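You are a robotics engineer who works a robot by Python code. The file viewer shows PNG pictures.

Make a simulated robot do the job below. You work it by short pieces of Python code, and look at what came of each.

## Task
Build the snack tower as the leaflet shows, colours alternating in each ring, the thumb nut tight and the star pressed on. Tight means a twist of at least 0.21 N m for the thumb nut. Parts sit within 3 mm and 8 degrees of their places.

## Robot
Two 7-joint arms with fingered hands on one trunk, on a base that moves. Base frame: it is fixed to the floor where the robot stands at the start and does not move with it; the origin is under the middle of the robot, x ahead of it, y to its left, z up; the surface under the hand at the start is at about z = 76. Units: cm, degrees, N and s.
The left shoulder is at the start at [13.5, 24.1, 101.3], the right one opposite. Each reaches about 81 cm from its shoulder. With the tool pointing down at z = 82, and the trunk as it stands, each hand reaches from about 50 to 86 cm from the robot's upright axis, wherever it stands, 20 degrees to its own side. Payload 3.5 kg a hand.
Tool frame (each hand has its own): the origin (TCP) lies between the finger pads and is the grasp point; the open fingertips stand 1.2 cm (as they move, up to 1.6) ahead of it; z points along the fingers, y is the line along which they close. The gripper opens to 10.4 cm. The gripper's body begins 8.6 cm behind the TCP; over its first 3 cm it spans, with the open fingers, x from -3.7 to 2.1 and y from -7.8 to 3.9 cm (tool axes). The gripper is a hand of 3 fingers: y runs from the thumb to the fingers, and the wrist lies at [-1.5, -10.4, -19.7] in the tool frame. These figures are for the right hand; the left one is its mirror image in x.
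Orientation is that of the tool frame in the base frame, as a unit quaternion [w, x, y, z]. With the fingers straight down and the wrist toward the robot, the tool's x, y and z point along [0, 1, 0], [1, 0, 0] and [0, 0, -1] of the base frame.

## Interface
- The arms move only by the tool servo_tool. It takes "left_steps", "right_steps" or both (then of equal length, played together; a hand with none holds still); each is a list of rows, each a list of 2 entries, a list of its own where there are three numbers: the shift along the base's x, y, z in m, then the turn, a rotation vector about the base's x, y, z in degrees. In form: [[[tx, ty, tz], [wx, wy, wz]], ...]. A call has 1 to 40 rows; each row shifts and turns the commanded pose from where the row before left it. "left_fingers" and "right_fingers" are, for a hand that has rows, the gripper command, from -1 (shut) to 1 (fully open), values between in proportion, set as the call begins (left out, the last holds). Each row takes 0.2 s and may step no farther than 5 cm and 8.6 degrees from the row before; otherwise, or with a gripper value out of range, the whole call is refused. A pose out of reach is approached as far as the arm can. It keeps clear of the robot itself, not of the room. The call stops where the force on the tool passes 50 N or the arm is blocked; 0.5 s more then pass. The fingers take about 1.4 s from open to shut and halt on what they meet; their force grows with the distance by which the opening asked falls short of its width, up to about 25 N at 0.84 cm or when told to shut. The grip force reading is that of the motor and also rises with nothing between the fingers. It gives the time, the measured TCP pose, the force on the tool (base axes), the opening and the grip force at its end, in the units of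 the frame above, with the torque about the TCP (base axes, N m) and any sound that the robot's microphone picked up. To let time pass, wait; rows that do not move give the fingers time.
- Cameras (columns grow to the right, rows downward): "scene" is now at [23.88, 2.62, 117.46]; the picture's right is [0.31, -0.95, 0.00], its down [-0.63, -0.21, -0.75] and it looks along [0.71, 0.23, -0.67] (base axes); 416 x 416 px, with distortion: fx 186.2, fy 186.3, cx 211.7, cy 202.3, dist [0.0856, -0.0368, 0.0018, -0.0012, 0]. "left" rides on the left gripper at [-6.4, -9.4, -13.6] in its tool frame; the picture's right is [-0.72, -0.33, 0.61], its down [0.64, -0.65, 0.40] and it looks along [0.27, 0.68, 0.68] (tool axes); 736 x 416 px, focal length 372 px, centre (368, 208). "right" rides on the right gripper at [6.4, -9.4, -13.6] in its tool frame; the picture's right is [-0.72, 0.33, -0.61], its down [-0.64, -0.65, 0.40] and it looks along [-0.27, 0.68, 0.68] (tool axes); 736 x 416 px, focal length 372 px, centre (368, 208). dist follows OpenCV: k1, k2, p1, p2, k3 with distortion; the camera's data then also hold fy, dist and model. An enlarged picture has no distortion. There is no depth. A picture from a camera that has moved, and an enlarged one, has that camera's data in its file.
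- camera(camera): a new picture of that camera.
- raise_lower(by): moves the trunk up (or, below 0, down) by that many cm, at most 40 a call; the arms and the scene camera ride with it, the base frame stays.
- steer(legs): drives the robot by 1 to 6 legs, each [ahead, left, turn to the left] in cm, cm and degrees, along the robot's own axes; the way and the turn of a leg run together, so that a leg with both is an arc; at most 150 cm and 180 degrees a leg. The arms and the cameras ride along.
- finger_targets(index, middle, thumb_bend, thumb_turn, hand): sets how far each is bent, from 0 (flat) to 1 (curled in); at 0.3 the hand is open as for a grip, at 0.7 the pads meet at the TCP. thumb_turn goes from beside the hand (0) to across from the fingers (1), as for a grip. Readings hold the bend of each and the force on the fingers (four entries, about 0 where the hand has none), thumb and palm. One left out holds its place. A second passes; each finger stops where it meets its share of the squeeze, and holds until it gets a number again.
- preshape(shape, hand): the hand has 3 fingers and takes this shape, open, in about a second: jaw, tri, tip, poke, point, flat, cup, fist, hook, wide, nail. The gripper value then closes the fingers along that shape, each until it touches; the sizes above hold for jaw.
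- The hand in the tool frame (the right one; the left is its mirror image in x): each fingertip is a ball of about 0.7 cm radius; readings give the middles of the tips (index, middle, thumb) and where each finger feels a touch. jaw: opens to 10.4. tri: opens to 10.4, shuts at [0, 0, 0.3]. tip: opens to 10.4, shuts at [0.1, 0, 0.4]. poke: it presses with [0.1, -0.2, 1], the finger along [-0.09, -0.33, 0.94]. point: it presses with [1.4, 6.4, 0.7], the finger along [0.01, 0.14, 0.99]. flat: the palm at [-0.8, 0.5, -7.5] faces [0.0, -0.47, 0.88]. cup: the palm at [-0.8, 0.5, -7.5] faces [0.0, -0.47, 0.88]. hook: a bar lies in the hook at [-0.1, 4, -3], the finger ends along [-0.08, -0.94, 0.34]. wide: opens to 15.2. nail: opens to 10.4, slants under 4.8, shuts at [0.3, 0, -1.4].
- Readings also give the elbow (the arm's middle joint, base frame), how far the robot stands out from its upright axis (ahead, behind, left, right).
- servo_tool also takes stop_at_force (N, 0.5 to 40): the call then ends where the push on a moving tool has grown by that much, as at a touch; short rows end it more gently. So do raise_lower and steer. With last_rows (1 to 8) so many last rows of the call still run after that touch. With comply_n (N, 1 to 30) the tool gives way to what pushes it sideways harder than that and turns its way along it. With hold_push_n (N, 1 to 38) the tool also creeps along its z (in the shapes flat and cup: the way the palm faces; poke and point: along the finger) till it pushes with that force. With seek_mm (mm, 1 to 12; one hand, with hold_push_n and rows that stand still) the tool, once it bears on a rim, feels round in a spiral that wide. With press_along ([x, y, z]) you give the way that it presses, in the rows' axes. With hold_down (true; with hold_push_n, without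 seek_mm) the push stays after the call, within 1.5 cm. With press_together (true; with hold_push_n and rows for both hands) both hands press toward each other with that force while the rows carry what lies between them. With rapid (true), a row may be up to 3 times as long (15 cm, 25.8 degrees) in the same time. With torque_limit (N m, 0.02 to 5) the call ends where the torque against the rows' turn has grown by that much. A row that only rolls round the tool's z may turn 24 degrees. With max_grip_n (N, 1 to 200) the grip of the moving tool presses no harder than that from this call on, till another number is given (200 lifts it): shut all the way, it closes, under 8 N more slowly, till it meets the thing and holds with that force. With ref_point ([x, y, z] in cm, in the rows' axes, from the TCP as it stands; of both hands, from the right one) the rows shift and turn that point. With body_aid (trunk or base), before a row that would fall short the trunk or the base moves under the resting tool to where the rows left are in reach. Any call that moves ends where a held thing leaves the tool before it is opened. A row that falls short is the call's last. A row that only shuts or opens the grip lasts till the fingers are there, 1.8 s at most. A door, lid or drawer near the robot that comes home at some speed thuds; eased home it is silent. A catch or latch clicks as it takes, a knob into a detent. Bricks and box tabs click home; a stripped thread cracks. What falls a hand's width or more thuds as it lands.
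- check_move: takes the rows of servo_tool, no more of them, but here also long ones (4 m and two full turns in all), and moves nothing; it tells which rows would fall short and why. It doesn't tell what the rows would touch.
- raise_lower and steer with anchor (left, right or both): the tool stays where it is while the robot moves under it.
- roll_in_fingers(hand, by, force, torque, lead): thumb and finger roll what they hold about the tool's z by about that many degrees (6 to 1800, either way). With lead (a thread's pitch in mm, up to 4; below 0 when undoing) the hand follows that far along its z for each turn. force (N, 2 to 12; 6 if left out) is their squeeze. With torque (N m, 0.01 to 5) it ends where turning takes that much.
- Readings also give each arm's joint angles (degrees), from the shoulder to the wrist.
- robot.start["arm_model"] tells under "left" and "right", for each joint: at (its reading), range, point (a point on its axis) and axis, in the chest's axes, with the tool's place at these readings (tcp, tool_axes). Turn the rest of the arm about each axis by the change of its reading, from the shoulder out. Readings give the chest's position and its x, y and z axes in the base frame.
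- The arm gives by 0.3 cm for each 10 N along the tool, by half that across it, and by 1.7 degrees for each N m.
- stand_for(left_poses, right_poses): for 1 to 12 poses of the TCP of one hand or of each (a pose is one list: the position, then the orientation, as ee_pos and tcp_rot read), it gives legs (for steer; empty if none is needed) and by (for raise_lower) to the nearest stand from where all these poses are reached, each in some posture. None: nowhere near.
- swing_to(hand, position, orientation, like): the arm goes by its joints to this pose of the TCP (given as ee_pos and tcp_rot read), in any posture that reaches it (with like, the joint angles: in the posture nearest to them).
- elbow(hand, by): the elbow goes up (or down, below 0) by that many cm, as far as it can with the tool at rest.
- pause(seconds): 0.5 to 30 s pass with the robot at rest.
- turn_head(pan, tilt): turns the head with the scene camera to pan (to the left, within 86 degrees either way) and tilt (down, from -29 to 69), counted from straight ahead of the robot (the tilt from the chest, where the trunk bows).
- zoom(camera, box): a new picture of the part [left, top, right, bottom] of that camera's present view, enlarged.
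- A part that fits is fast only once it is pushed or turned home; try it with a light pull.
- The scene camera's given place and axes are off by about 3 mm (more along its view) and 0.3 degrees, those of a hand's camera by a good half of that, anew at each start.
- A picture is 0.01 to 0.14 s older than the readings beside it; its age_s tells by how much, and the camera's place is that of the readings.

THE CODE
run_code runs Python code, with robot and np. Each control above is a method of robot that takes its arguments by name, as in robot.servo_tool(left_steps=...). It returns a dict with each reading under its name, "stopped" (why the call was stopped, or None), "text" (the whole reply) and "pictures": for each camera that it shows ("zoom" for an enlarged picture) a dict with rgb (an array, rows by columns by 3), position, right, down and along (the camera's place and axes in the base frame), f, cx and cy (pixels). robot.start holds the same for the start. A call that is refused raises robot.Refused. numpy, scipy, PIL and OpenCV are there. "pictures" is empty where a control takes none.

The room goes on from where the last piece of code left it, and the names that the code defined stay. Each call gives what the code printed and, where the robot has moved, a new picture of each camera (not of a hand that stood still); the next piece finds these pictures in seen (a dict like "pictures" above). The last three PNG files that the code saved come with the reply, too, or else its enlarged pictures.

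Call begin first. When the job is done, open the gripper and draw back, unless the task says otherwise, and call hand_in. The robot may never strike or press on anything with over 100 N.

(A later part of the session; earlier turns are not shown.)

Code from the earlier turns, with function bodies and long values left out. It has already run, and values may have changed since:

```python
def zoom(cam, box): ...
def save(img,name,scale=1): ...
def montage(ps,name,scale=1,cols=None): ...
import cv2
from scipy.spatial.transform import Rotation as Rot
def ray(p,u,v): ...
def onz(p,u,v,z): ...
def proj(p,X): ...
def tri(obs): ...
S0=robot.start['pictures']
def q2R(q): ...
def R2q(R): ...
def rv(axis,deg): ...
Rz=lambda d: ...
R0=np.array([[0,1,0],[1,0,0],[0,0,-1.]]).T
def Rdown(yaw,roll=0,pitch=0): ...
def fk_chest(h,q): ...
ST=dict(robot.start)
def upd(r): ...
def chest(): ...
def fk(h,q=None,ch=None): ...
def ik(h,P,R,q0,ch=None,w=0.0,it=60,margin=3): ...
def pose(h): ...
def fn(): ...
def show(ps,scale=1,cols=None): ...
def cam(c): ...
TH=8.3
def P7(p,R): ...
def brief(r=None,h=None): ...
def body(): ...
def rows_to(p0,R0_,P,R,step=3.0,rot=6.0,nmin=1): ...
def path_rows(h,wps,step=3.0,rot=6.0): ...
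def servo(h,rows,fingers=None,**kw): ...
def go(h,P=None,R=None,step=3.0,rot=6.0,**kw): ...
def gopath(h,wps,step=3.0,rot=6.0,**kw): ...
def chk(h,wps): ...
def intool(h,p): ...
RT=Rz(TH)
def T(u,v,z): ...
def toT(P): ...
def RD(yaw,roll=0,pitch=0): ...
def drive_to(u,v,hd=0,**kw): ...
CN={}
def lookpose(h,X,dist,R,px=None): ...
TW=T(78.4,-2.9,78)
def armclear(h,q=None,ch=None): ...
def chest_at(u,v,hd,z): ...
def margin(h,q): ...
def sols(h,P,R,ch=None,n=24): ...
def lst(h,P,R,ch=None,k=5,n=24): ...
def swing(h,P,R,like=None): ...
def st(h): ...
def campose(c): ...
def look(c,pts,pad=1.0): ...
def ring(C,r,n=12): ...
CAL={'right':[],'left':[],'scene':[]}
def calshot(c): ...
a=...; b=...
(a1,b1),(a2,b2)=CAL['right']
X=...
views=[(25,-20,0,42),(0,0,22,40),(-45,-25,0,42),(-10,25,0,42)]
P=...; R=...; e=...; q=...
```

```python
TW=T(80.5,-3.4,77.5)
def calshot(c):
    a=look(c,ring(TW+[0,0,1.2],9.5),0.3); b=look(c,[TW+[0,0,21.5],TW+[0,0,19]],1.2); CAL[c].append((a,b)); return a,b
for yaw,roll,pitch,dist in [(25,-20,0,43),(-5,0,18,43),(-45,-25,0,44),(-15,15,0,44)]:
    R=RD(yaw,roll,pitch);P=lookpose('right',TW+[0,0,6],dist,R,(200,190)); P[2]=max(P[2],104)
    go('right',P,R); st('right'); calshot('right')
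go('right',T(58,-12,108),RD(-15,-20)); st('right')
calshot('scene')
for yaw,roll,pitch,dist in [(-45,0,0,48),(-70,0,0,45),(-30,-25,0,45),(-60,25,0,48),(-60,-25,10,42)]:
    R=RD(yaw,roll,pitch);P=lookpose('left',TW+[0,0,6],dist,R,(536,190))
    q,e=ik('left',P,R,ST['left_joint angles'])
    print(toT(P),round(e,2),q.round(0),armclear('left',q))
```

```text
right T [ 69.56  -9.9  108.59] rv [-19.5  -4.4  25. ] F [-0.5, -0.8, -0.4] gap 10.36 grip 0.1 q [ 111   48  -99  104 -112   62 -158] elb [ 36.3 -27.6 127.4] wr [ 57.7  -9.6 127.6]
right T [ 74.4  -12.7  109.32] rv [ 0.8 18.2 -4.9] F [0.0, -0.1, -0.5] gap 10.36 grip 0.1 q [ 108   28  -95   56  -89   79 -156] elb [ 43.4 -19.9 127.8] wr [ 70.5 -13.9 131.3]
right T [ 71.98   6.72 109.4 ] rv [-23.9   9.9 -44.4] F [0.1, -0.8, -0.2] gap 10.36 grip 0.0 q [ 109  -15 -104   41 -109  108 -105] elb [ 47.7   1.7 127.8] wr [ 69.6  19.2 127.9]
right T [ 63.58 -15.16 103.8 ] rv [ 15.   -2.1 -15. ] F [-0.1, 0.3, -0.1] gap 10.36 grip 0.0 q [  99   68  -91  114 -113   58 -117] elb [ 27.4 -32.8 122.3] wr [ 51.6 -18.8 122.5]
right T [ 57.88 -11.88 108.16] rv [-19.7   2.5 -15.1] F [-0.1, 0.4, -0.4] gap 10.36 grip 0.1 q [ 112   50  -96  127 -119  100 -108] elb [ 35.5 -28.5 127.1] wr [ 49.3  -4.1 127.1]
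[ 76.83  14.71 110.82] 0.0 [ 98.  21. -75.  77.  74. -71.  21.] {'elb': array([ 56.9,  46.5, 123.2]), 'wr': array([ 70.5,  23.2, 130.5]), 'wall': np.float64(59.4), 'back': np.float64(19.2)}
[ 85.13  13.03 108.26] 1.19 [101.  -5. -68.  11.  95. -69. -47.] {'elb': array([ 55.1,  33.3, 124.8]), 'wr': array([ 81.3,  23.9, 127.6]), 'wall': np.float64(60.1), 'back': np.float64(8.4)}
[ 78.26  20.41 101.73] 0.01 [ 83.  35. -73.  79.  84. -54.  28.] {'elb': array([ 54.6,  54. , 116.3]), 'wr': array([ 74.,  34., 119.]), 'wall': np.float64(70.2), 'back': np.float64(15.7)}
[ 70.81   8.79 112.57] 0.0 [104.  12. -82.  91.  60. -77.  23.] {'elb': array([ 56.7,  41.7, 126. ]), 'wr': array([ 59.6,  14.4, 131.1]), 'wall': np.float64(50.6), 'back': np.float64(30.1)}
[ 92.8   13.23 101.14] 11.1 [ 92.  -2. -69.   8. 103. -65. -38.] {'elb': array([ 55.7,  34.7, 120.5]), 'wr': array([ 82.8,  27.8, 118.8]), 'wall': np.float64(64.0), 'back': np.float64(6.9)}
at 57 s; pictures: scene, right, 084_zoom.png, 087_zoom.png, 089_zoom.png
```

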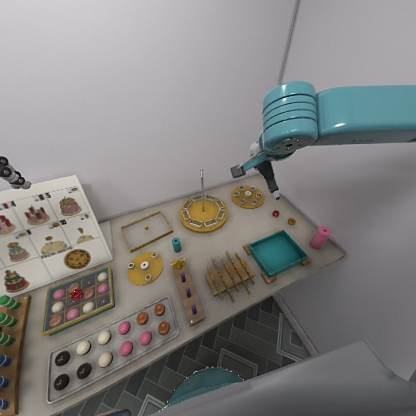

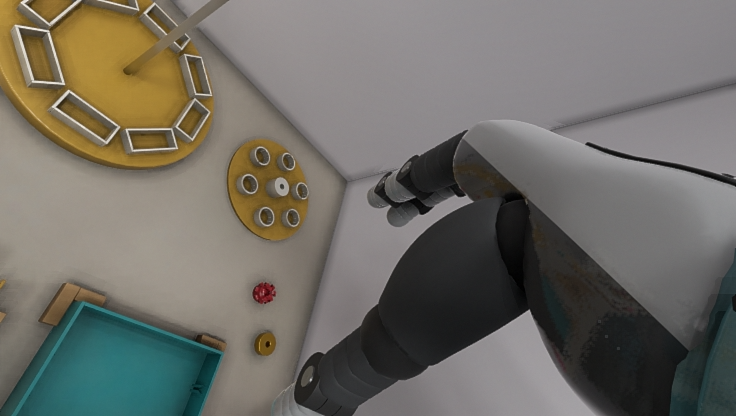

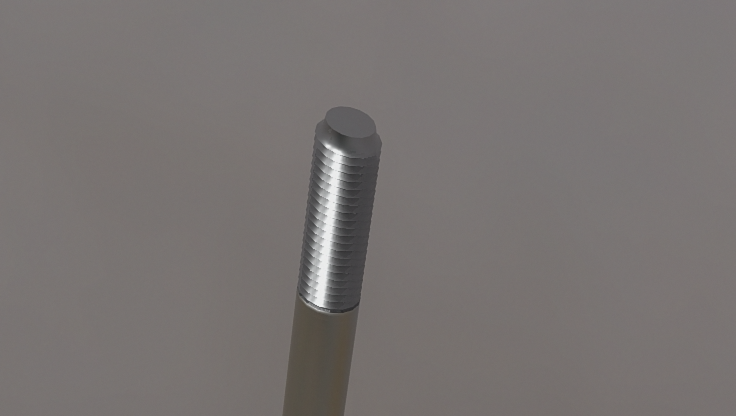

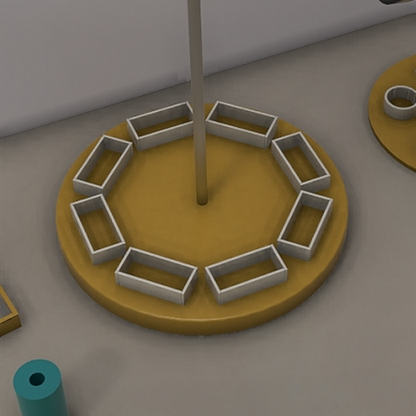

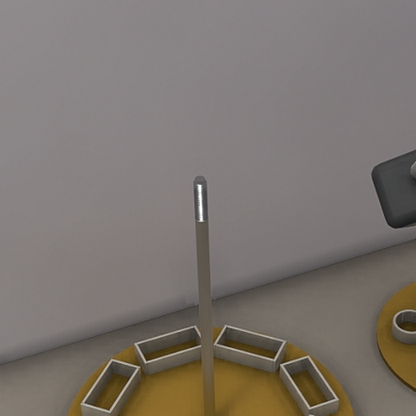

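```python
sc=seen['scene']
print('br',toT(onz(S0['scene'],141,183,76)))
X,e=tri([(S0['scene'],141,91),(sc,79,177),(S0['left'],258,26)]);print('tr',toT(X),e)
for yaw,roll,pitch,dist in [(-45,0,0,48),(-60,20,0,48),(-65,-10,-10,46),(-30,-25,0,48),(-15,0,0,50)]:
    R=RD(yaw,roll,pitch);P=lookpose('left',TW+[0,0,6],dist,R,(536,190)); P[2]=max(P[2],108)
    go('left',P,R); st('left'); calshot('left')
show([c[0] for c in CAL['left']],0.5,3)
```

```text
br [75.79 35.02 76.  ]
tr [ 88.16  33.21 102.85] [0.3546431279434998, 0.2939412079467656, 0.33893901235334456]
left T [ 76.51  14.65 110.67] rv [ -0.1  -0.1 -44.6] F [-0.3, -0.4, -0.2] gap 10.34 grip 0.0 q [ 97  20 -74  77  73 -71  22] elb [ 56.8  46.5 122.9] wr [ 70.2  23.1 130.4]
left T [ 73.13  10.03 112.56] rv [ 18.  -10.5 -59.5] F [0.6, 0.7, -1.1] gap 10.34 grip 0.0 q [103  14 -80  85  65 -73  17] elb [ 56.7  43.  125.7] wr [ 63.3  16.5 131.6]
left T [ 85.21  19.37 108.09] rv [-14.5  -3.4 -64.1] F [-0.9, 0.3, 0.5] gap 10.34 grip 0.2 q [ 94  10 -59  24 100 -71 -44] elb [ 56.8  41.3 122. ] wr [ 83.6  33.8 125.2]
left T [ 77.57  22.22 108.04] rv [-24.2   6.9 -29.3] F [0.4, -1.6, 0.2] gap 10.34 grip 0.1 q [ 87  38 -68  82  86 -62  30] elb [ 54.4  55.4 118.8] wr [ 73.3  35.9 125.3]
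left T [ 67.39  10.83 112.48] rv [ -0.   -0.5 -14.9] F [-0.6, -0.7, -0.7] gap 10.34 grip 0.0 q [106  13 -82  96  63 -91  76] elb [ 56.4  42.6 127.2] wr [ 57.5  15.1 132.1]
at 66 s; pictures: scene, left, v005.png
```

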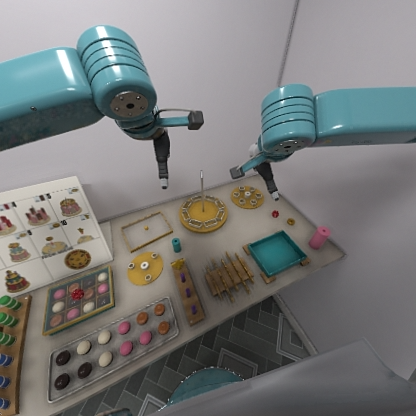

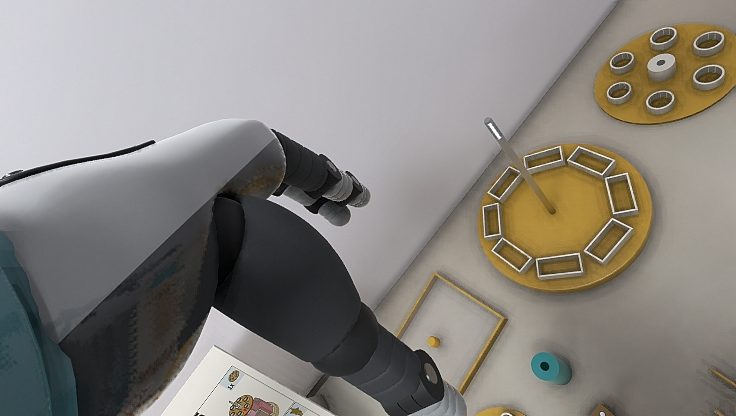

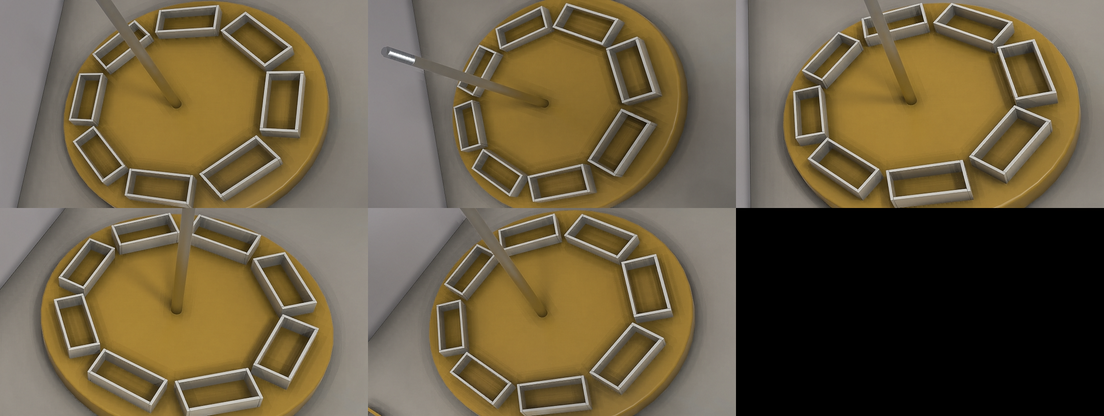

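```python
from scipy.optimize import least_squares
from scipy.ndimage import map_coordinates, gaussian_filter
CORR={'left':np.zeros(6),'right':np.zeros(6),'scene':np.zeros(6)}
def cc(p,c=None,extra=None):
    c=CORR[p['cam']] if c is None else c
    if extra is not None: c=c+extra
    Rc=np.array([p['right'],p['down'],p['along']]).T
    U,_,V=np.linalg.svd(Rc);Rc=U@V
    R2=Rc@Rot.from_rotvec(np.radians(c[3:])).as_matrix()
    q=dict(p); q['position']=p['position']+Rc@c[:3]; q['right'],q['down'],q['along']=R2.T
    return q
def seg(A,B,n,m=0.08):
    t=np.linspace(m,1-m,n)[:,None]; A=np.array(A,float);B=np.array(B,float)
    return A+(B-A)*t, np.tile((B-A)/np.linalg.norm(B-A),(n,1))
def circ(C,Rm,r,n=40,a0=0,a1=360):
    a=np.radians(np.linspace(a0,a1,n,endpoint=(a1-a0)<360)); 
    e=np.stack([np.cos(a),np.sin(a),0*a],1)@Rm.T; t=np.stack([-np.sin(a),np.cos(a),0*a],1)@Rm.T
    return np.array(C)+r*e,t
def cat(L): return np.vstack([l[0] for l in L]),np.vstack([l[1] for l in L])
def normals(p,P,Tn):
    uv=proj(p,P); t=proj(p,P+0.02*Tn)-uv; t/=np.linalg.norm(t,axis=1)[:,None]+1e-12
    return uv,np.stack([t[:,1],-t[:,0]],1)
def search(img,uv,n,rad,kind,thr,sig=1.0):
    """img: HxW or HxWx3 float. returns targets, ok"""
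    s=np.arange(-rad-3,rad+3.01,0.5); t=np.stack([-n[:,1],n[:,0]],1)
    ch=[img] if img.ndim==2 else [img[...,i] for i in range(img.shape[2])]
    pr=[]
    for c in ch:
        acc=0
        for o in(-2,-1,0,1,2):
            xy=uv[:,None,:]+s[None,:,None]*n[:,None,:]+o*t[:,None,:]
            acc=acc+map_coordinates(c,[xy[...,1]-0.5*HALF,xy[...,0]-0.5*HALF],order=1,mode='nearest')
        pr.append(acc/5)
    from scipy.ndimage import gaussian_filter1d as g1
    if kind=='ridge': sc=-g1(pr[0],2*sig,axis=1,order=2)*(2*sig)**2
    elif kind=='edge': sc=np.sqrt(sum(g1(q,2*sig,axis=1,order=1)**2 for q in pr))*2
    elif kind=='pos': sc=g1(pr[0],2*sig,axis=1,order=1)*2
    elif kind=='neg': sc=-g1(pr[0],2*sig,axis=1,order=1)*2
    w=np.exp(-0.5*(s/(1.2*rad))**2)*(np.abs(s)<=rad)
    k=np.clip(np.argmax(sc*w,1),1,len(s)-2); i=np.arange(len(k))
    a,b,c=sc[i,k-1],sc[i,k],sc[i,k+1]; den=a-2*b+c
    off=np.where(den<-1e-9,0.5*(a-c)/np.minimum(den,-1e-9),0)
    H,W=img.shape[:2]
    ok=(b>thr)&(b>=a)&(b>=c)&(uv[:,0]>4)&(uv[:,0]<W-5)&(uv[:,1]>4)&(uv[:,1]<H-5)
    return uv+n*(s[k]+0.5*np.clip(off,-1,1))[:,None],ok
HALF=0
def overlay(p,P,ok=None,col=(0,255,0),im=None):
    im=p['rgb'].copy() if im is None else im
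    for k,(u,v) in enumerate(proj(p,P)):
        if abs(u)<5000 and abs(v)<5000: cv2.circle(im,(int(round(u*16)),int(round(v*16))),12,col if ok is None or ok[k] else (255,0,0),-1,cv2.LINE_AA,4)
    return im
def pockets(C,yaw,Rp,a,b,n=6):
    L=[]
    for k in range(8):
        M=Rz(yaw+45*k); c=[C+M@[Rp+sa*a,sb*b,0] for sa,sb in((-1,-1),(1,-1),(1,1),(-1,1))]
        for i in range(4): L.append(seg(c[i],c[(i+1)%4],n if i%2 else n//2,0.15))
    return cat(L)
def pmodel(x): return pockets(T(x[0],x[1],x[2]),TH+x[3],x[4],x[5],x[6])
PV=[a for c in('right','left','scene') for a,b in CAL[c]]
x=np.array([80.5,-3.4,78.8,0,7.9,1.1,2.45])
show([overlay(cc(p),pmodel(x)[0]) for p in (PV[0],PV[1],PV[6],PV[9])],1,2)
```

```text
at 66 s; pictures: v006.png
```

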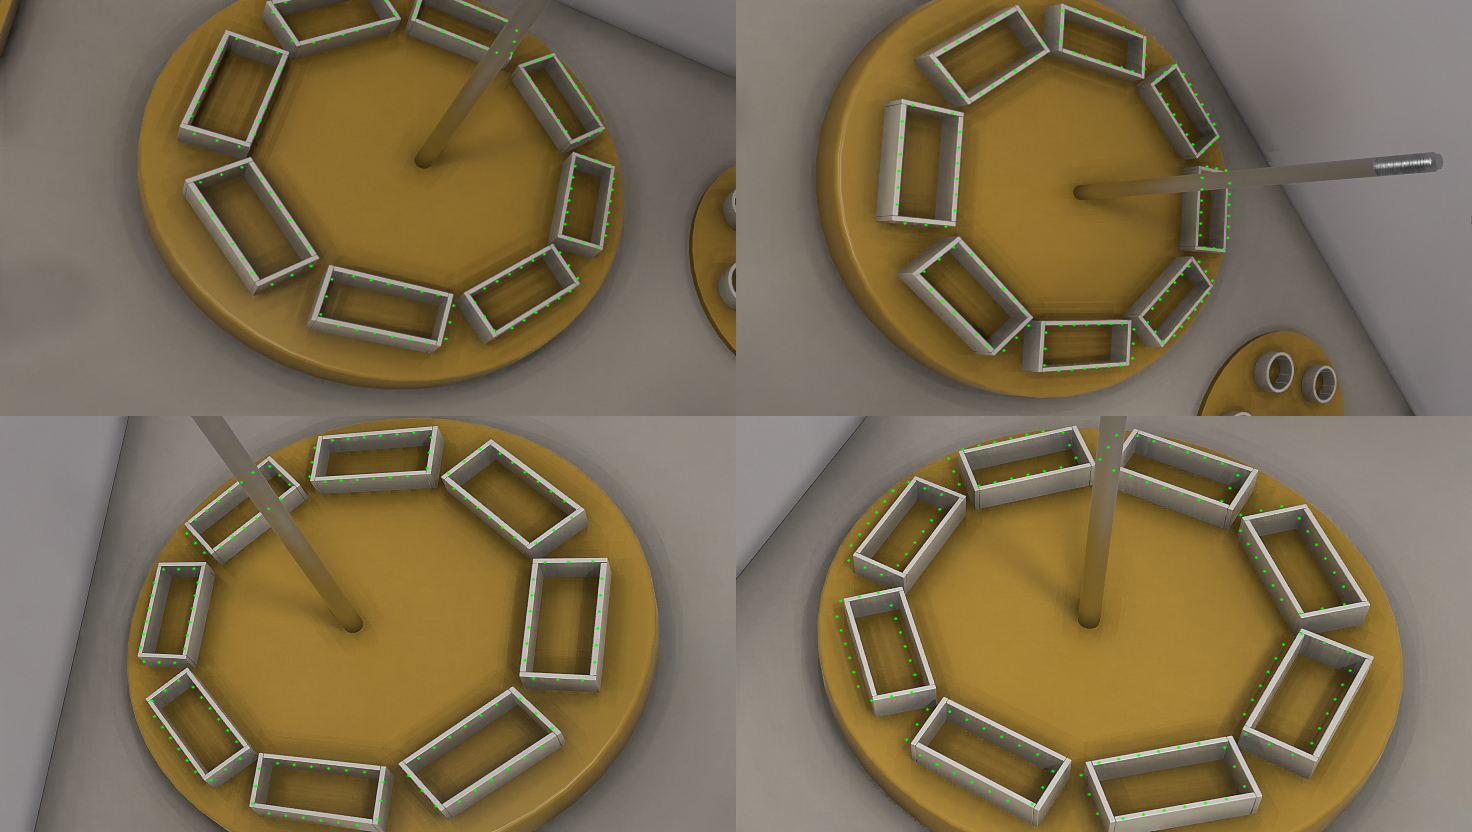

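```python
def gray(p): return p['rgb'].astype(float).mean(2)
def rgbf(p): return p['rgb'].astype(float)
def fit(model,x0,pics,free=None,rads=(14,8,4,3),prior=None,ret=False,fs=1.0):
    """model(x,pic)-> list of (P,Tn,imgfun,kind,thr). visibility must be fixed by model's 'ref' argument"""
    x=np.array(x0,float); free=np.arange(len(x)) if free is None else np.array(free); x00=x.copy()
    for rad in rads:
        obs=[]
        for p in pics:
            g=[]
            for P,Tn,fun,kind,thr in model(x,p,x):
                uv,n=normals(p,P,Tn); key='_'+fun.__name__
                if key not in p: p[key]=fun(p)
                tg,ok=search(p[key],uv,n,rad,kind,thr,1.5 if kind=='ridge' else 1.0); g.append((tg,n,ok))
            obs.append(g)
        xr=x.copy()
        def res(y):
            z=xr.copy(); z[free]=y; o=[]
            for p,g in zip(pics,obs):
                for (P,Tn,_,_,_),(tg,n,ok) in zip(model(z,p,xr),g): o.append(((proj(p,P)-tg)*n).sum(1)[ok])
            if prior is not None: o.append(((z-x00)/np.array(prior))[free])
            return np.concatenate(o)
        s=least_squares(res,x[free],loss='cauchy',f_scale=max(fs,rad/5),x_scale='jac',diff_step=None)
        x[free]=s.x
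    r=s.fun; info=dict(n=len(r),inl=int((np.abs(r)<1.5).sum()),med=round(float(np.median(np.abs(r))),2))
    return (x,info,obs) if ret else (x,info)
def m_pock(x,p,ref): 
    P,Tn=pmodel(x); return [(P,Tn,gray,'ridge',3)]
OB=[]
for p in PV:
    y,info=fit(m_pock,x,[cc(p)],free=[0,1,2,3],rads=(12,8,5))
    y,info,obs=fit(m_pock,y,[cc(p)],free=[0,1,2,3,5,6],rads=(4,3),ret=True); OB.append(obs[0][0]); print(p['cam'],y,info)
```

```text
right [80.71 -3.35 78.58 -0.7   7.9   1.11  2.43] {'n': 122, 'inl': 122, 'med': 0.14}
right [80.72 -3.51 78.34 -0.81  7.9   1.11  2.43] {'n': 137, 'inl': 137, 'med': 0.12}
right [80.72 -3.13 78.49 -0.65  7.9   1.11  2.43] {'n': 133, 'inl': 133, 'med': 0.23}
right [80.47 -3.17 78.35 -0.67  7.9   1.11  2.43] {'n': 134, 'inl': 133, 'med': 0.11}
right [80.48 -3.56 78.58 -0.74  7.9   1.11  2.43] {'n': 134, 'inl': 134, 'med': 0.15}
right [80.82 -3.14 78.49 -0.78  7.9   1.11  2.42] {'n': 112, 'inl': 112, 'med': 0.25}
left [80.58 -3.74 78.51 -0.67  7.9   1.11  2.43] {'n': 128, 'inl': 128, 'med': 0.15}
left [80.51 -3.54 78.2  -0.66  7.9   1.11  2.43] {'n': 125, 'inl': 125, 'med': 0.22}
left [80.33 -3.88 78.28 -0.66  7.9   1.11  2.43] {'n': 127, 'inl': 122, 'med': 0.2}
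left [80.25 -4.   78.33 -0.77  7.9   1.1   2.42] {'n': 116, 'inl': 116, 'med': 0.2}
left [80.77 -3.68 78.36 -0.65  7.9   1.11  2.43] {'n': 139, 'inl': 139, 'med': 0.14}
scene [81.59 -3.34 78.85 -0.78  7.9   1.12  2.43] {'n': 137, 'inl': 137, 'med': 0.2}
at 66 s; pictures: none, as the robot has not moved
```

```python
def bundle(sp=0.03,sr=0.05):
    nV=len(PV)
    def unpack(z): return z[:7],{'right':z[7:13],'left':z[13:19],'scene':z[19:25]},z[25:].reshape(nV,6)
    def res(z):
        x,C,E=unpack(z);P,_=pmodel(x);o=[]
        for p,(tg,n,ok),e in zip(PV,OB,E):
            o.append(((proj(cc(p,C[p['cam']],e),P)-tg)*n).sum(1)[ok]/1.0)
        o.append((E/np.array([sp]*3+[sr]*3)).ravel())
        for c in C: o.append(C[c]/(np.array([.2,.2,.3,.2,.2,.2]) if c!='scene' else np.array([.3,.3,.6,.3,.3,.3])))
        return np.concatenate(o)
    s=least_squares(res,np.r_[[80.5,-3.4,78.5,-0.7,7.9,1.11,2.43],np.zeros(18+6*nV)],loss='soft_l1')
    return unpack(s.x),s
np.set_printoptions(precision=3)
(xb,C,E),s=bundle(0.05,0.1); print(xb,C,s.cost); print(E)
(xb2,C2,E2),s=bundle(0.005,0.005); print(xb2,C2,s.cost)
for p in PV[:-1]:
    P,R=p['tcp']; print(R.T@(p['position']-P), Rot.from_matrix(CN[p['cam']][1].T@R.T@np.array([p['right'],p['down'],p['along']]).T).as_rotvec(degrees=True))
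```

```text
[80.361 -3.319 79.176 -0.745  7.768  1.09   2.388] {'right': array([-0.057, -0.036, -0.026, -0.071,  0.181, -0.056]), 'left': array([-0.038, -0.002, -0.045,  0.029, -0.157,  0.101]), 'scene': array([ 0.222,  0.12 ,  0.152, -0.321,  0.141, -0.099])} 61.34028083392877
[[-0.016 -0.011  0.036 -0.018 -0.019  0.01 ]
 [ 0.094  0.003 -0.08   0.044  0.08  -0.022]
 [-0.016  0.007  0.03  -0.124  0.011 -0.028]
 [ 0.017 -0.007 -0.026 -0.007  0.032  0.069]
 [-0.036  0.005  0.168  0.017 -0.032  0.011]
 [-0.004  0.    -0.058  0.03  -0.021 -0.049]
 [ 0.059  0.008  0.068 -0.091  0.126  0.034]
 [-0.01  -0.012  0.032  0.03  -0.136 -0.017]
 [-0.004 -0.003 -0.063  0.091  0.014 -0.014]
 [-0.04  -0.004 -0.022  0.051 -0.137 -0.048]
 [ 0.005  0.01  -0.009 -0.09   0.042  0.083]
 [ 0.005  0.003  0.001 -0.025  0.014 -0.011]]
[80.365 -3.321 79.154 -0.832  7.761  1.089  2.386] {'right': array([-0.069, -0.05 ,  0.043, -0.126,  0.16 ,  0.026]), 'left': array([-0.039,  0.01 ,  0.04 ,  0.111, -0.077,  0.148]), 'scene': array([ 0.17 ,  0.134,  0.239, -0.351,  0.197, -0.047])} 312.1697001661639
[  6.418  -9.33  -13.628] [-0.112 -0.045  0.011]
[  6.499  -9.233 -13.382] [-0.149  0.009  0.084]
[  6.351  -9.439 -13.559] [0.051 0.135 0.05 ]
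[  6.426  -9.198 -13.62 ] [ 0.058 -0.027  0.075]
[  6.513  -9.375 -13.759] [0.012 0.029 0.128]
[  6.348  -9.291 -13.604] [0.036 0.191 0.123]
[ -6.385  -9.291 -13.591] [ 0.058 -0.112 -0.029]
[ -6.408  -9.329 -13.606] [-0.2    0.1   -0.109]
[ -6.414  -9.282 -13.506] [-0.029  0.01  -0.143]
[ -6.505  -9.54  -13.45 ] [ 0.029  0.019 -0.221]
[ -6.513  -9.525 -13.584] [ 0.142 -0.133 -0.108]
at 66 s; pictures: none, as the robot has not moved
```

```python
def blend(p,w):
    if p['cam']=='scene': return p
    P,R=p['tcp']; h=p['cam']; q={k:v for k,v in p.items()}
    Rc=np.array([p['right'],p['down'],p['along']]).T; R2=R@CN[h][1]
    Rm=Rot.from_rotvec(w*Rot.from_matrix(R2@Rc.T).as_rotvec()).as_matrix()@Rc
    q['position']=(1-w)*p['position']+w*(P+R@CN[h][0]); q['right'],q['down'],q['along']=Rm.T
    return q
PV0=PV
for w in(0,0.5,1):
    PV=[blend(p,w) for p in PV0]
    (xb2,C2,E2),s=bundle(0.05,0.1); print(w,xb2,s.cost,np.sqrt((E2[:-1]**2).mean(0)))
PV=PV0
# mean offset of the given camera from the tool reading
for h in('right','left'):
    D=np.array([np.r_[p['tcp'][1].T@(p['position']-p['tcp'][0]), Rot.from_matrix(CN[h][1].T@p['tcp'][1].T@np.array([p['right'],p['down'],p['along']]).T).as_rotvec(degrees=True)] for p in PV if p['cam']==h]); print(h,D.mean(0),D.std(0))
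# rod top
show([overlay(cc(b,C[b['cam']]),circ(T(xb[0],xb[1],99.1),np.eye(3),0.3,16)[0])[60:360,200:540] for c in('right','left') for a,b in CAL[c]],0.8,6)
```

```text
0 [80.361 -3.319 79.176 -0.745  7.768  1.09   2.388] 61.34028083392877 [0.038 0.007 0.068 0.065 0.077 0.042]
0.5 [80.341 -3.242 79.2   -0.745  7.76   1.089  2.386] 55.73352263877876 [0.021 0.012 0.042 0.059 0.053 0.056]
1 [80.287 -3.18  79.243 -0.756  7.746  1.087  2.381] 59.69113995918003 [0.013 0.023 0.05  0.074 0.059 0.076]
right [  6.426  -9.311 -13.592  -0.017   0.049   0.078] [0.064 0.082 0.112 0.082 0.086 0.04 ]
left [ -6.445  -9.393 -13.548  -0.     -0.023  -0.122] [0.053 0.115 0.06  0.114 0.087 0.062]
at 66 s; pictures: v007.png
```

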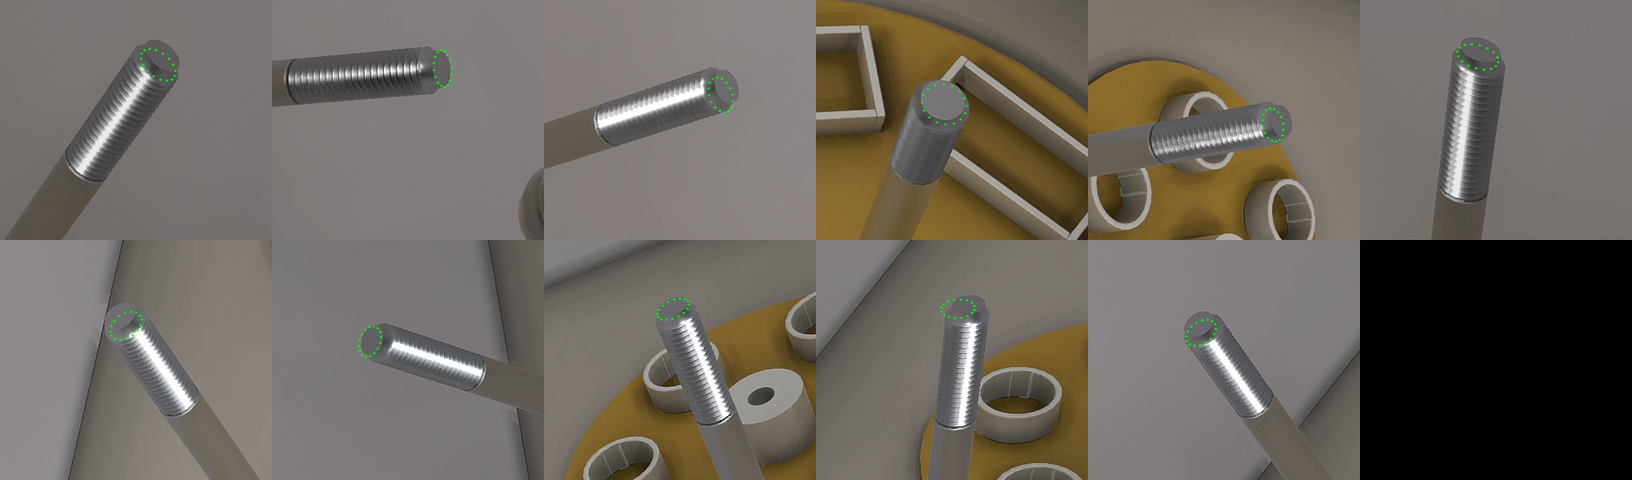

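```python
def tang(C,Rm,r,p):
    c=Rm.T@(p['position']-C); d=np.hypot(c[0],c[1]); return np.degrees(np.arctan2(c[1],c[0])),np.degrees(np.arccos(min(r/d,1))),c[2]
def sil(C,Rm,r,z0,z1,p,n=15):
    ph,al,_=tang(C,Rm,r,p); L=[]
    for s in(1,-1):
        e=r*np.array([np.cos(np.radians(ph+s*al)),np.sin(np.radians(ph+s*al)),0])
        A,B=C+Rm@(e+[0,0,z0]),C+Rm@(e+[0,0,z1])
        L.append(seg(A,B,n,0.03) if s>0 else seg(B,A,n,0.03))
    return cat(L)
def arc(C,Rm,r,z,p,which='near',n=15,trim=6):
    ph,al,_=tang(C,Rm,r,p); Cz=C+Rm@[0,0,z]
    if which=='near': return circ(Cz,Rm,r,n,ph-al+trim,ph+al-trim)
    if which=='far':
        P,Tn=circ(Cz,Rm,r,n,ph+al+trim,ph+360-al-trim); return P,Tn
    return circ(Cz,Rm,r,n)
I3=np.eye(3)
def m_tip(x,p,ref):
    C=T(*x[:3])
    return [(*arc(C,I3,x[3],0,p,'far',12,25),rgbf,'edge',1.5),(*sil(C,I3,x[4],-5,-2.9,p,10),rgbf,'edge',1.5),(*sil(C,I3,x[5],-2.2,-0.5,p,8),rgbf,'edge',1.5),(*arc(C,I3,x[4],x[6],p,'near',8,25),rgbf,'edge',3)]
PV=[blend(p,0.5) for p in PV0]
(xb,C,E),s=bundle(0.035,0.07)
RV=[blend(b,0.5) for c in('right','left','scene') for a,b in CAL[c]]
ims=[];OR=[]
for p,e in zip(RV[:-1],E):
    q=cc(p,C[p['cam']],e)
    y,info=fit(m_tip,[xb[0],xb[1],99.2,0.3,0.4,0.4,-2.5],[q],free=[0,1,2],rads=(10,6,4),prior=[.1,.1,.2,1,1,1,1])
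    y,info,ob=fit(m_tip,y,[q],rads=(8,3),prior=[.02,.02,.2,.1,.1,.1,.5],ret=True); OR.append(ob[0]); print(y,info)
    ims.append(overlay(q,np.vstack([m[0] for m in m_tip(y,q,y)]),np.concatenate([o[2] for o in ob[0]]))[60:360,200:540])
show(ims,0.8,6)
```

```text
[80.579 -3.282 99.077  0.298  0.396  0.395 -2.51 ] {'n': 56, 'inl': 55, 'med': 0.2}
[80.59  -3.41  99.055  0.295  0.396  0.392 -2.513] {'n': 59, 'inl': 58, 'med': 0.07}
[80.59  -3.205 99.024  0.296  0.397  0.395 -2.636] {'n': 56, 'inl': 56, 'med': 0.18}
[80.447 -3.187 98.724  0.391  0.399  0.397 -2.605] {'n': 59, 'inl': 58, 'med': 0.17}
[80.419 -3.457 99.083  0.294  0.402  0.394 -2.499] {'n': 57, 'inl': 56, 'med': 0.15}
[80.678 -3.125 98.993  0.298  0.398  0.395 -2.511] {'n': 58, 'inl': 58, 'med': 0.04}
[80.425 -3.451 98.953  0.311  0.396  0.397 -2.489] {'n': 54, 'inl': 53, 'med': 0.16}
[80.55  -3.435 98.926  0.295  0.396  0.396 -2.629] {'n': 56, 'inl': 55, 'med': 0.08}
[80.325 -3.585 98.986  0.295  0.401  0.396 -2.5  ] {'n': 56, 'inl': 54, 'med': 0.12}
[80.312 -3.302 99.225  0.292  0.403  0.389 -2.603] {'n': 58, 'inl': 58, 'med': 0.1}
[80.555 -3.376 98.943  0.296  0.398  0.397 -2.5  ] {'n': 55, 'inl': 55, 'med': 0.06}
at 66 s; pictures: v008.png
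```

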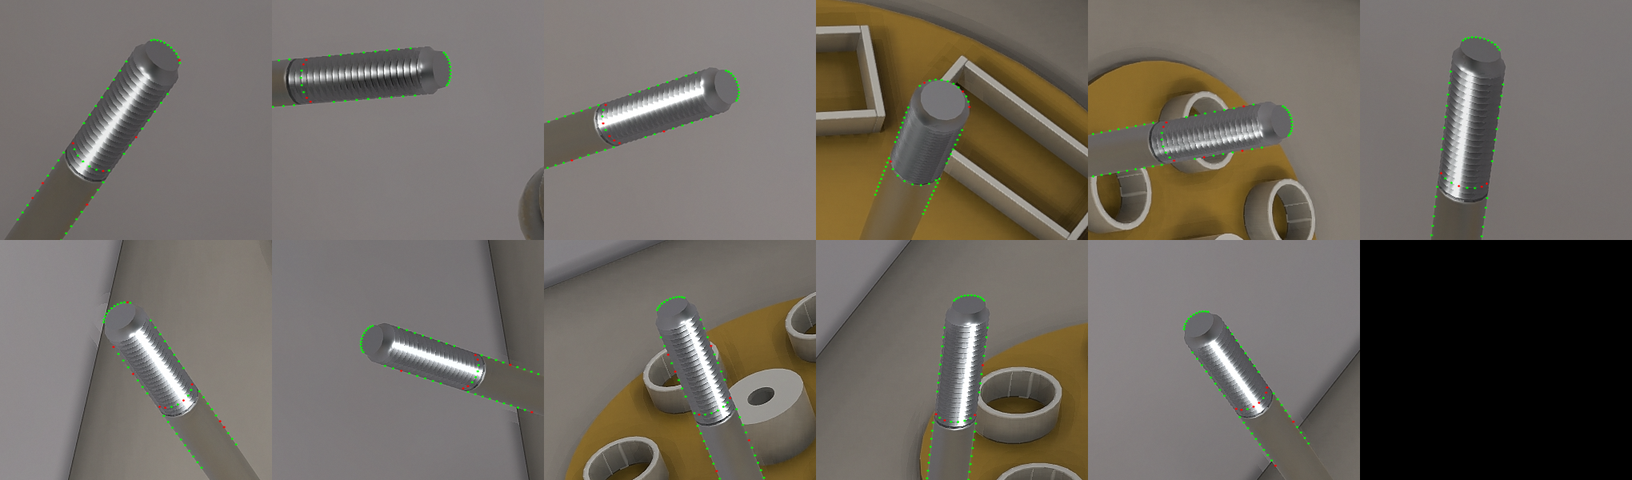

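```python
def bundle2(sp=0.035,sr=0.07):
    nV=len(PV)
    def unpack(z): return z[:10],{'right':z[10:16],'left':z[16:22],'scene':z[22:28]},z[28:].reshape(nV,6)
    def res(z):
        x,C,E=unpack(z);P,_=pmodel(x);o=[]
        for i,(p,(tg,n,ok),e) in enumerate(zip(PV,OB,E)):
            o.append(((proj(cc(p,C[p['cam']],e),P)-tg)*n).sum(1)[ok]/0.7)
            if i<len(OR):
                q=cc(RV[i],C[p['cam']],e); M=m_tip([x[7],x[8],x[9],0.297,0.399,0.396,-2.6],q,None)
                for j in range(3):
                    if i==3 and j==0: continue
                    tg2,n2,ok2=OR[i][j]; o.append(((proj(q,M[j][0])-tg2)*n2).sum(1)[ok2]/1.0)
        o.append((E/np.array([sp]*3+[sr]*3)).ravel())
        for c in C: o.append(C[c]/(np.array([.2,.2,.3,.2,.2,.2]) if c!='scene' else np.array([.3,.3,.6,.3,.3,.3])))
        return np.concatenate(o)
    s=least_squares(res,np.r_[xb[:7],xb[0],xb[1],99.2,C['right'],C['left'],C['scene'],E.ravel()],loss='soft_l1')
    return unpack(s.x),s
(xB,CB,EB),s=bundle2(); print(xB,CB,s.cost,np.sqrt((EB[:-1]**2).mean(0)))
for k in CB: CORR[k]=CB[k].copy()
def shot(c,pts,pad=1.0):
    z=look(c,pts,pad); return cc(blend(z,0.5))
def full(c):
    p=cam(c); p['cam']=c
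    if c!='scene': p['tcp']=pose(c)
    return cc(blend(p,0.5))
go('left',T(60,36,116),RD(-30))
PK=T(49.6,-35.6,76.6)
pts=[PK,PK+[0,0,9.5]]
pk=[shot('scene',pts,2.5)]
R=RD(-15,-45); P=lookpose('right',PK+[0,0,5],28,R,(230,220)); print(toT(P)); q,e=ik('right',P,R,ST['right_joint angles']);print(q,e,armclear('right',q))
```

```text
[80.384 -3.259 79.1   -0.763  7.845  1.101  2.412 80.36  -3.259 99.382] {'right': array([ 0.084, -0.011, -0.342, -0.011,  0.194,  0.049]), 'left': array([-0.327,  0.066, -0.444,  0.02 , -0.069,  0.036]), 'scene': array([ 0.203,  0.143, -0.576, -0.336,  0.142, -0.091])} 136.84763484164282 [0.023 0.024 0.049 0.062 0.061 0.062]
[ 45.822 -31.137  93.147]
[ 117.025   75.217 -144.     135.319 -161.      90.929 -114.723] 0.6031179527229471 {'elb': array([ 23.2, -33.8, 122.3]), 'wr': array([ 39.8, -15.9, 108.6]), 'wall': np.float64(2.4), 'back': np.float64(49.9)}
at 68 s; pictures: scene, left, 109_zoom.png
```

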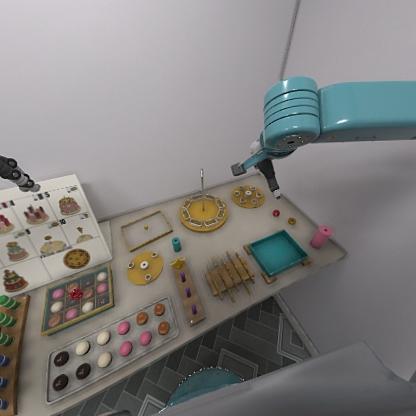

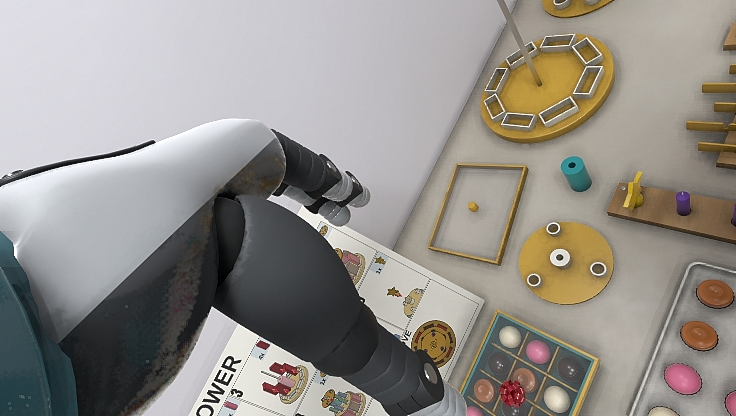

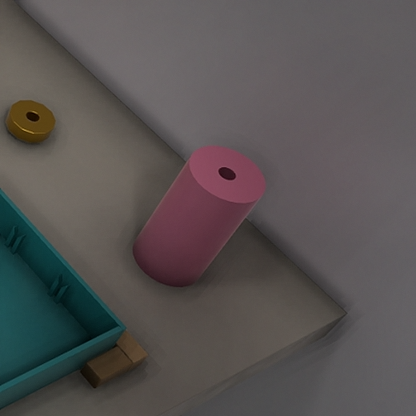

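```python
def bundle3(sp=0.035,sr=0.07):
    nV=len(PV)
    def unpack(z): return z[:13],{'right':z[13:19],'left':z[19:25],'scene':z[25:31]},z[31:].reshape(nV,6)
    def res(z):
        x,C,E=unpack(z);P,_=pmodel(x);o=[]
        for i,(p,(tg,n,ok),e) in enumerate(zip(PV,OB,E)):
            o.append(((proj(cc(p,C[p['cam']],e),P)-tg)*n).sum(1)[ok]/0.7)
            if i<len(OR):
                q=cc(RV[i],C[p['cam']],e); M=m_tip([x[7],x[8],x[9],x[10],x[11],x[12],-2.6],q,None)
                for j in range(3):
                    if i==3 and j==0: continue
                    tg2,n2,ok2=OR[i][j]; o.append(((proj(q,M[j][0])-tg2)*n2).sum(1)[ok2]/1.0)
        o.append((E/np.array([sp]*3+[sr]*3)).ravel())
        for c in C: o.append(C[c]/(np.array([.2,.2,.3,.2,.2,.2]) if c!='scene' else np.array([.3,.3,.6,.3,.3,.3])))
        return np.concatenate(o)
    s=least_squares(res,np.r_[xB,0.297,0.399,0.396,CB['right'],CB['left'],CB['scene'],EB.ravel()],loss='soft_l1')
    return unpack(s.x),s
(xB,CB,EB),s=bundle3(); print(xB,CB,s.cost,np.sqrt((EB[:-1]**2).mean(0)))
cov=np.linalg.inv(s.jac.T@s.jac); print(np.sqrt(np.diag(cov))[:31])
print(EB)
```

```text
[80.378 -3.259 79.183 -0.78   7.761  1.089  2.386 80.355 -3.259 99.246  0.293  0.394  0.391] {'right': array([-0.085, -0.042,  0.046, -0.022,  0.197,  0.058]), 'left': array([-0.127,  0.045,  0.02 ,  0.031, -0.061,  0.046]), 'scene': array([ 0.16 ,  0.117,  0.212, -0.341,  0.149, -0.079])} 132.25362557402565 [0.024 0.024 0.042 0.061 0.06  0.061]
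[0.045 0.04  0.071 0.063 0.029 0.004 0.009 0.042 0.038 0.07  0.006 0.002 0.002 0.072 0.04  0.14  0.059 0.044 0.057 0.08  0.041 0.165 0.057 0.057 0.059 0.153
 0.147 0.283 0.121 0.125 0.101]
[[-0.03   0.025  0.02  -0.03  -0.084  0.016]
 [ 0.055 -0.044 -0.03  -0.029  0.034 -0.049]
 [-0.002  0.015  0.015 -0.141  0.046 -0.053]
 [ 0.015 -0.039 -0.011  0.053  0.007  0.078]
 [-0.045  0.017  0.04   0.05  -0.041  0.086]
 [ 0.007  0.003 -0.031  0.036  0.033 -0.037]
 [ 0.003 -0.006  0.112 -0.056  0.098  0.065]
 [-0.01   0.005  0.036 -0.032 -0.089 -0.011]
 [-0.012 -0.032 -0.032  0.068  0.033 -0.033]
 [ 0.007  0.018 -0.016  0.059 -0.089 -0.093]
 [ 0.008  0.01  -0.024 -0.018  0.017  0.085]
 [ 0.002  0.001  0.001 -0.012  0.007 -0.004]]
at 68 s; pictures: none, as the robot has not moved
```

```python
for k in CB: CORR[k]=CB[k].copy()
np.set_printoptions(precision=2)
BASE=np.array([80.37,-3.26,79.18,-0.78,7.761,1.089,2.386]); ROD=T(80.365,-3.26,99.25)
for zt in(122,114):
  ch=chest_at(16.3,20.9,-9.7,zt); print('trunk',zt)
  for P,R in[(T(49.6,-35.6,84.5),RD(-15,-45)),(T(80.4,-3.3,109),RD(10,-45)),(T(80.4,-3.3,86),RD(10,-45))]:
    print(toT(P)); lst('right',P,R,ch,5,24)
```

```text
trunk 122
[ 49.6 -35.6  84.5]
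   [  6.  57. -23. 113.  -6. -78.  30.] m31 [ 16.5 -28.5 104.3] [ 42.8 -20.4  99.5]
   [  4.  54. -20. 113.  -7. -78.  28.] m31 [ 16.1 -27.8 103.4] [ 42.8 -20.4  99.5]
   [ -1.  27.   5. 113. -17. -72.  -3.] m31 [ 15.4 -17.4  94.8] [ 42.8 -20.4  99.5]
   [ 29.  70. -56. 113.   1. -79.  48.] m31 [ 19.9 -32.  110.6] [ 42.8 -20.4  99.5]
   [ -0.  23.   7. 113. -18. -70.  -7.] m31 [ 15.8 -15.9  94.1] [ 42.8 -20.4  99.5]
[ 80.4  -3.3 109. ]
   [ 96.  11. -84.  70.  32. -87.  23.] m28 [ 47.6 -11.6 121.7] [ 67.9   7.6 124. ]
   [ 117.    6. -121.   70.   62.  -69.   39.] m26 [ 46.6  -9.2 131.1] [ 67.9   7.6 124. ]
   [ 79.   4. -55.  70.   6. -93.   5.] m22 [ 47.3  -8.8 114.4] [ 67.8   7.6 124. ]
   [ 78.   4. -53.  70.   4. -93.   3.] m22 [ 47.2  -8.4 113.9] [ 67.9   7.6 124. ]
   [ 72.  -2. -40.  70.  -8. -93.  -5.] m21 [ 46.7  -5.7 111.4] [ 67.9   7.6 124. ]
[80.4 -3.3 86. ]
   [ 65.   2. -72.  51.  -1. -68.  26.] m25 [ 44.5  -6.7 106.7] [ 67.9   7.6 101. ]
   [ 62.   1. -64.  51.  -7. -68.  22.] m24 [ 43.8  -6.  105.5] [ 67.9   7.6 101. ]
   [ 58.  -1. -55.  51. -14. -67.  17.] m22 [ 43.1  -5.  104.3] [ 67.9   7.6 101. ]
   [ 52.  -7. -37.  51. -28. -64.   9.] m16 [ 41.8  -2.4 102.6] [ 67.9   7.6 101. ]
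   [ 52.  -7. -36.  51. -29. -64.   8.] m16 [ 41.7  -2.3 102.5] [ 67.9   7.6 101. ]
trunk 114
[ 49.6 -35.6  84.5]
   [  94.   83. -115.  128.   13.  -83.   55.] m16 [ 21.9 -34.5 111.7] [ 42.8 -20.4  99.5]
   [  6.  20.  16. 128. -13. -84. -21.] m16 [ 19.1 -15.4  85.5] [ 42.8 -20.4  99.5]
   [  6.  18.  17. 128. -14. -83. -24.] m16 [ 19.7 -14.2  85. ] [ 42.8 -20.4  99.5]
   [  5.  23.  15. 128. -12. -84. -18.] m16 [ 18.7 -16.4  85.9] [ 42.8 -20.4  99.5]
   [  4.  27.  13. 128. -11. -85. -14.] m16 [ 18.  -18.1  86.8] [ 42.8 -20.4  99.5]
[ 80.4  -3.3 109. ]
   [119.  12. -98.  75.  52. -87.  27.] m28 [ 48.6 -12.7 122.6] [ 67.9   7.6 124. ]
   [118.  12. -96.  75.  51. -88.  27.] m27 [ 48.7 -12.8 122. ] [ 67.9   7.6 124. ]
   [ 126.   10. -110.   75. -118.   80. -148.] m24 [ 47.6 -11.7 125.7] [ 67.9   7.6 124. ]
   [104.  11. -74.  75.  33. -97.  16.] m18 [ 50.  -12.4 116.1] [ 67.9   7.6 124. ]
   [ 100.   10.  -67.   75.   26. -100.   12.] m15 [ 50.2 -11.8 114.2] [ 67.9   7.6 124. ]
[80.4 -3.3 86. ]
   [ 83.  12. -87.  73.  18. -83.  33.] m32 [ 48.6 -12.4 104.6] [ 67.9   7.6 101. ]
   [ 73.  10. -70.  73.   5. -85.  22.] m30 [ 47.2 -11.3 100.4] [ 67.9   7.6 101. ]
   [ 70.   9. -65.  73.   1. -85.  19.] m30 [ 46.7 -10.7  99.1] [ 67.9   7.6 101. ]
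   [ 64.   5. -55.  73.  -8. -84.  11.] m28 [45.7 -9.  96.9] [ 67.9   7.6 101. ]
   [ 64.   5. -55.  73.  -8. -84.  11.] m28 [45.6 -8.9 96.8] [ 67.9   7.6 101. ]
at 68 s; pictures: none, as the robot has not moved
```

```python
go('right',T(60,-8,118),RD(-5,-40))
P,R=T(60,-8,116),RD(-5,-45)
q,e=ik('right',P,R,[70,20,-55,110,20,-95,10]);print(q,e,armclear('right',q))
swing('right',P,R,q); st('right')
go('right',T(52,-22,104),RD(-15,-45)); st('right')
pk=[shot('scene',pts,2.5),shot('right',pts,2.5)]
go('right',T(47,-30,94),RD(-15,-45)); st('right')
pk.append(shot('right',pts,2.5))
def m_cyl(x,p,ref):
    C=T(*x[:3]); r,h,rh=x[3:6]
    return [(*sil(C,I3,r,0,h,p),rgbf,'edge',2),(*arc(C,I3,r,h,p,'all',30),rgbf,'edge',2),(*arc(C,I3,r,0,p,'near'),rgbf,'edge',2),(*arc(C,I3,rh,h,p,'all',12),rgbf,'edge',2)]
def ov(model,x,p,obs=None):
    return overlay(p,np.vstack([m[0] for m in model(x,p,x)]),None if obs is None else np.concatenate([o[2] for o in obs]))
x=[49.3,-35,76.5,2,9.5,0.45]
show([ov(m_cyl,x,p) for p in pk[1:]])
```

```text
[ 124.33   29.65 -100.36  118.01   64.63 -111.86   57.5 ] 0.002565922356944452 {'elb': array([ 40.9, -20.3, 133.6]), 'wr': array([ 50.7,   5.7, 131. ]), 'wall': np.float64(15.9), 'back': np.float64(39.0)}
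right T [ 60.05  -7.92 116.05] rv [-44.6   1.8  -4.6] F [-0.1, 0.6, 0.6] gap 10.36 grip 0.1 q [ 134   28 -110  118   70 -104   61] elb [ 39.5 -19.3 137.1] wr [ 50.7   5.6 131. ]
right T [ 51.92 -22.05 104.01] rv [-45.    5.9 -14.4] F [-0.6, -0.4, 0.1] gap 10.36 grip 0.0 q [ 130   52 -132  137   49 -102   72] elb [ 32.6 -29.2 130.3] wr [ 45.2  -7.  118.9]
right T [ 46.8  -30.1   93.92] rv [-45.1   5.9 -14.3] F [0.3, 0.1, 0.5] gap 10.36 grip 0.0 q [  99   76 -124  135   16  -94   61] elb [ 22.9 -33.7 120.5] wr [ 40.1 -14.9 108.9]
at 78 s; pictures: scene, right, v009.png
```

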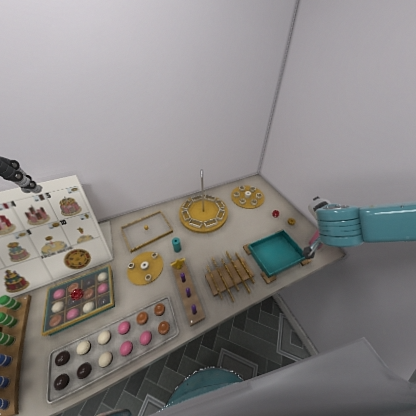

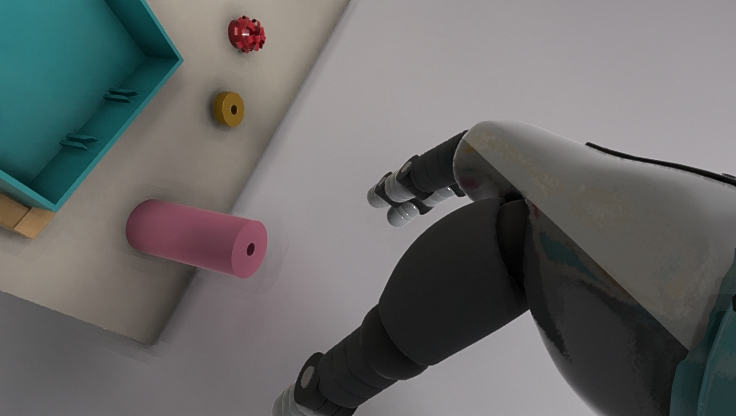

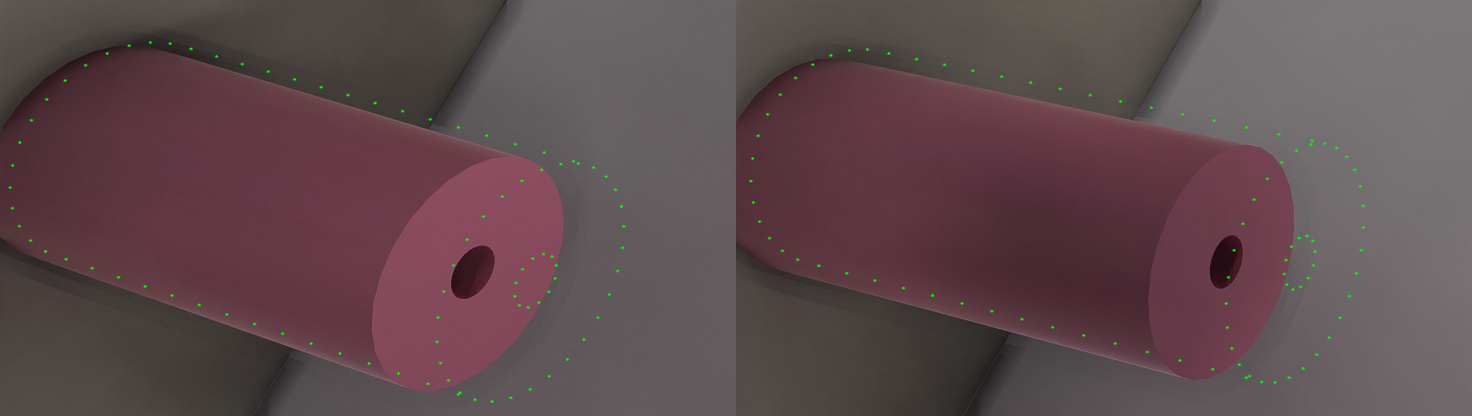

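```python
X,e=tri([(pk[1],472,272),(pk[2],490,262)]);X=toT(X);print(X,e)
x=[X[0],X[1],76.3,2,X[2]-76.3,0.45]
x,info,ob=fit(m_cyl,x,pk,rads=(20,12,6,3),ret=True);print(x,info)
show([ov(m_cyl,x,p,o) for p,o in zip(pk[1:],ob[1:])])
PINK=x.copy(); ZT=x[2]
print('wall',toT(onz(pk[2],400,90,ZT)),toT(onz(pk[2],235,385,ZT)))
```

```text
[ 49.15 -35.36  84.48] [0.012669805702861367, 0.01266980570287544]
[ 49.17 -35.41  75.55   2.02   8.89   0.46] {'n': 169, 'inl': 157, 'med': 0.42}
wall [ 55.22 -41.97  75.55] [ 47.5  -42.16  75.55]
at 78 s; pictures: v010.png
```

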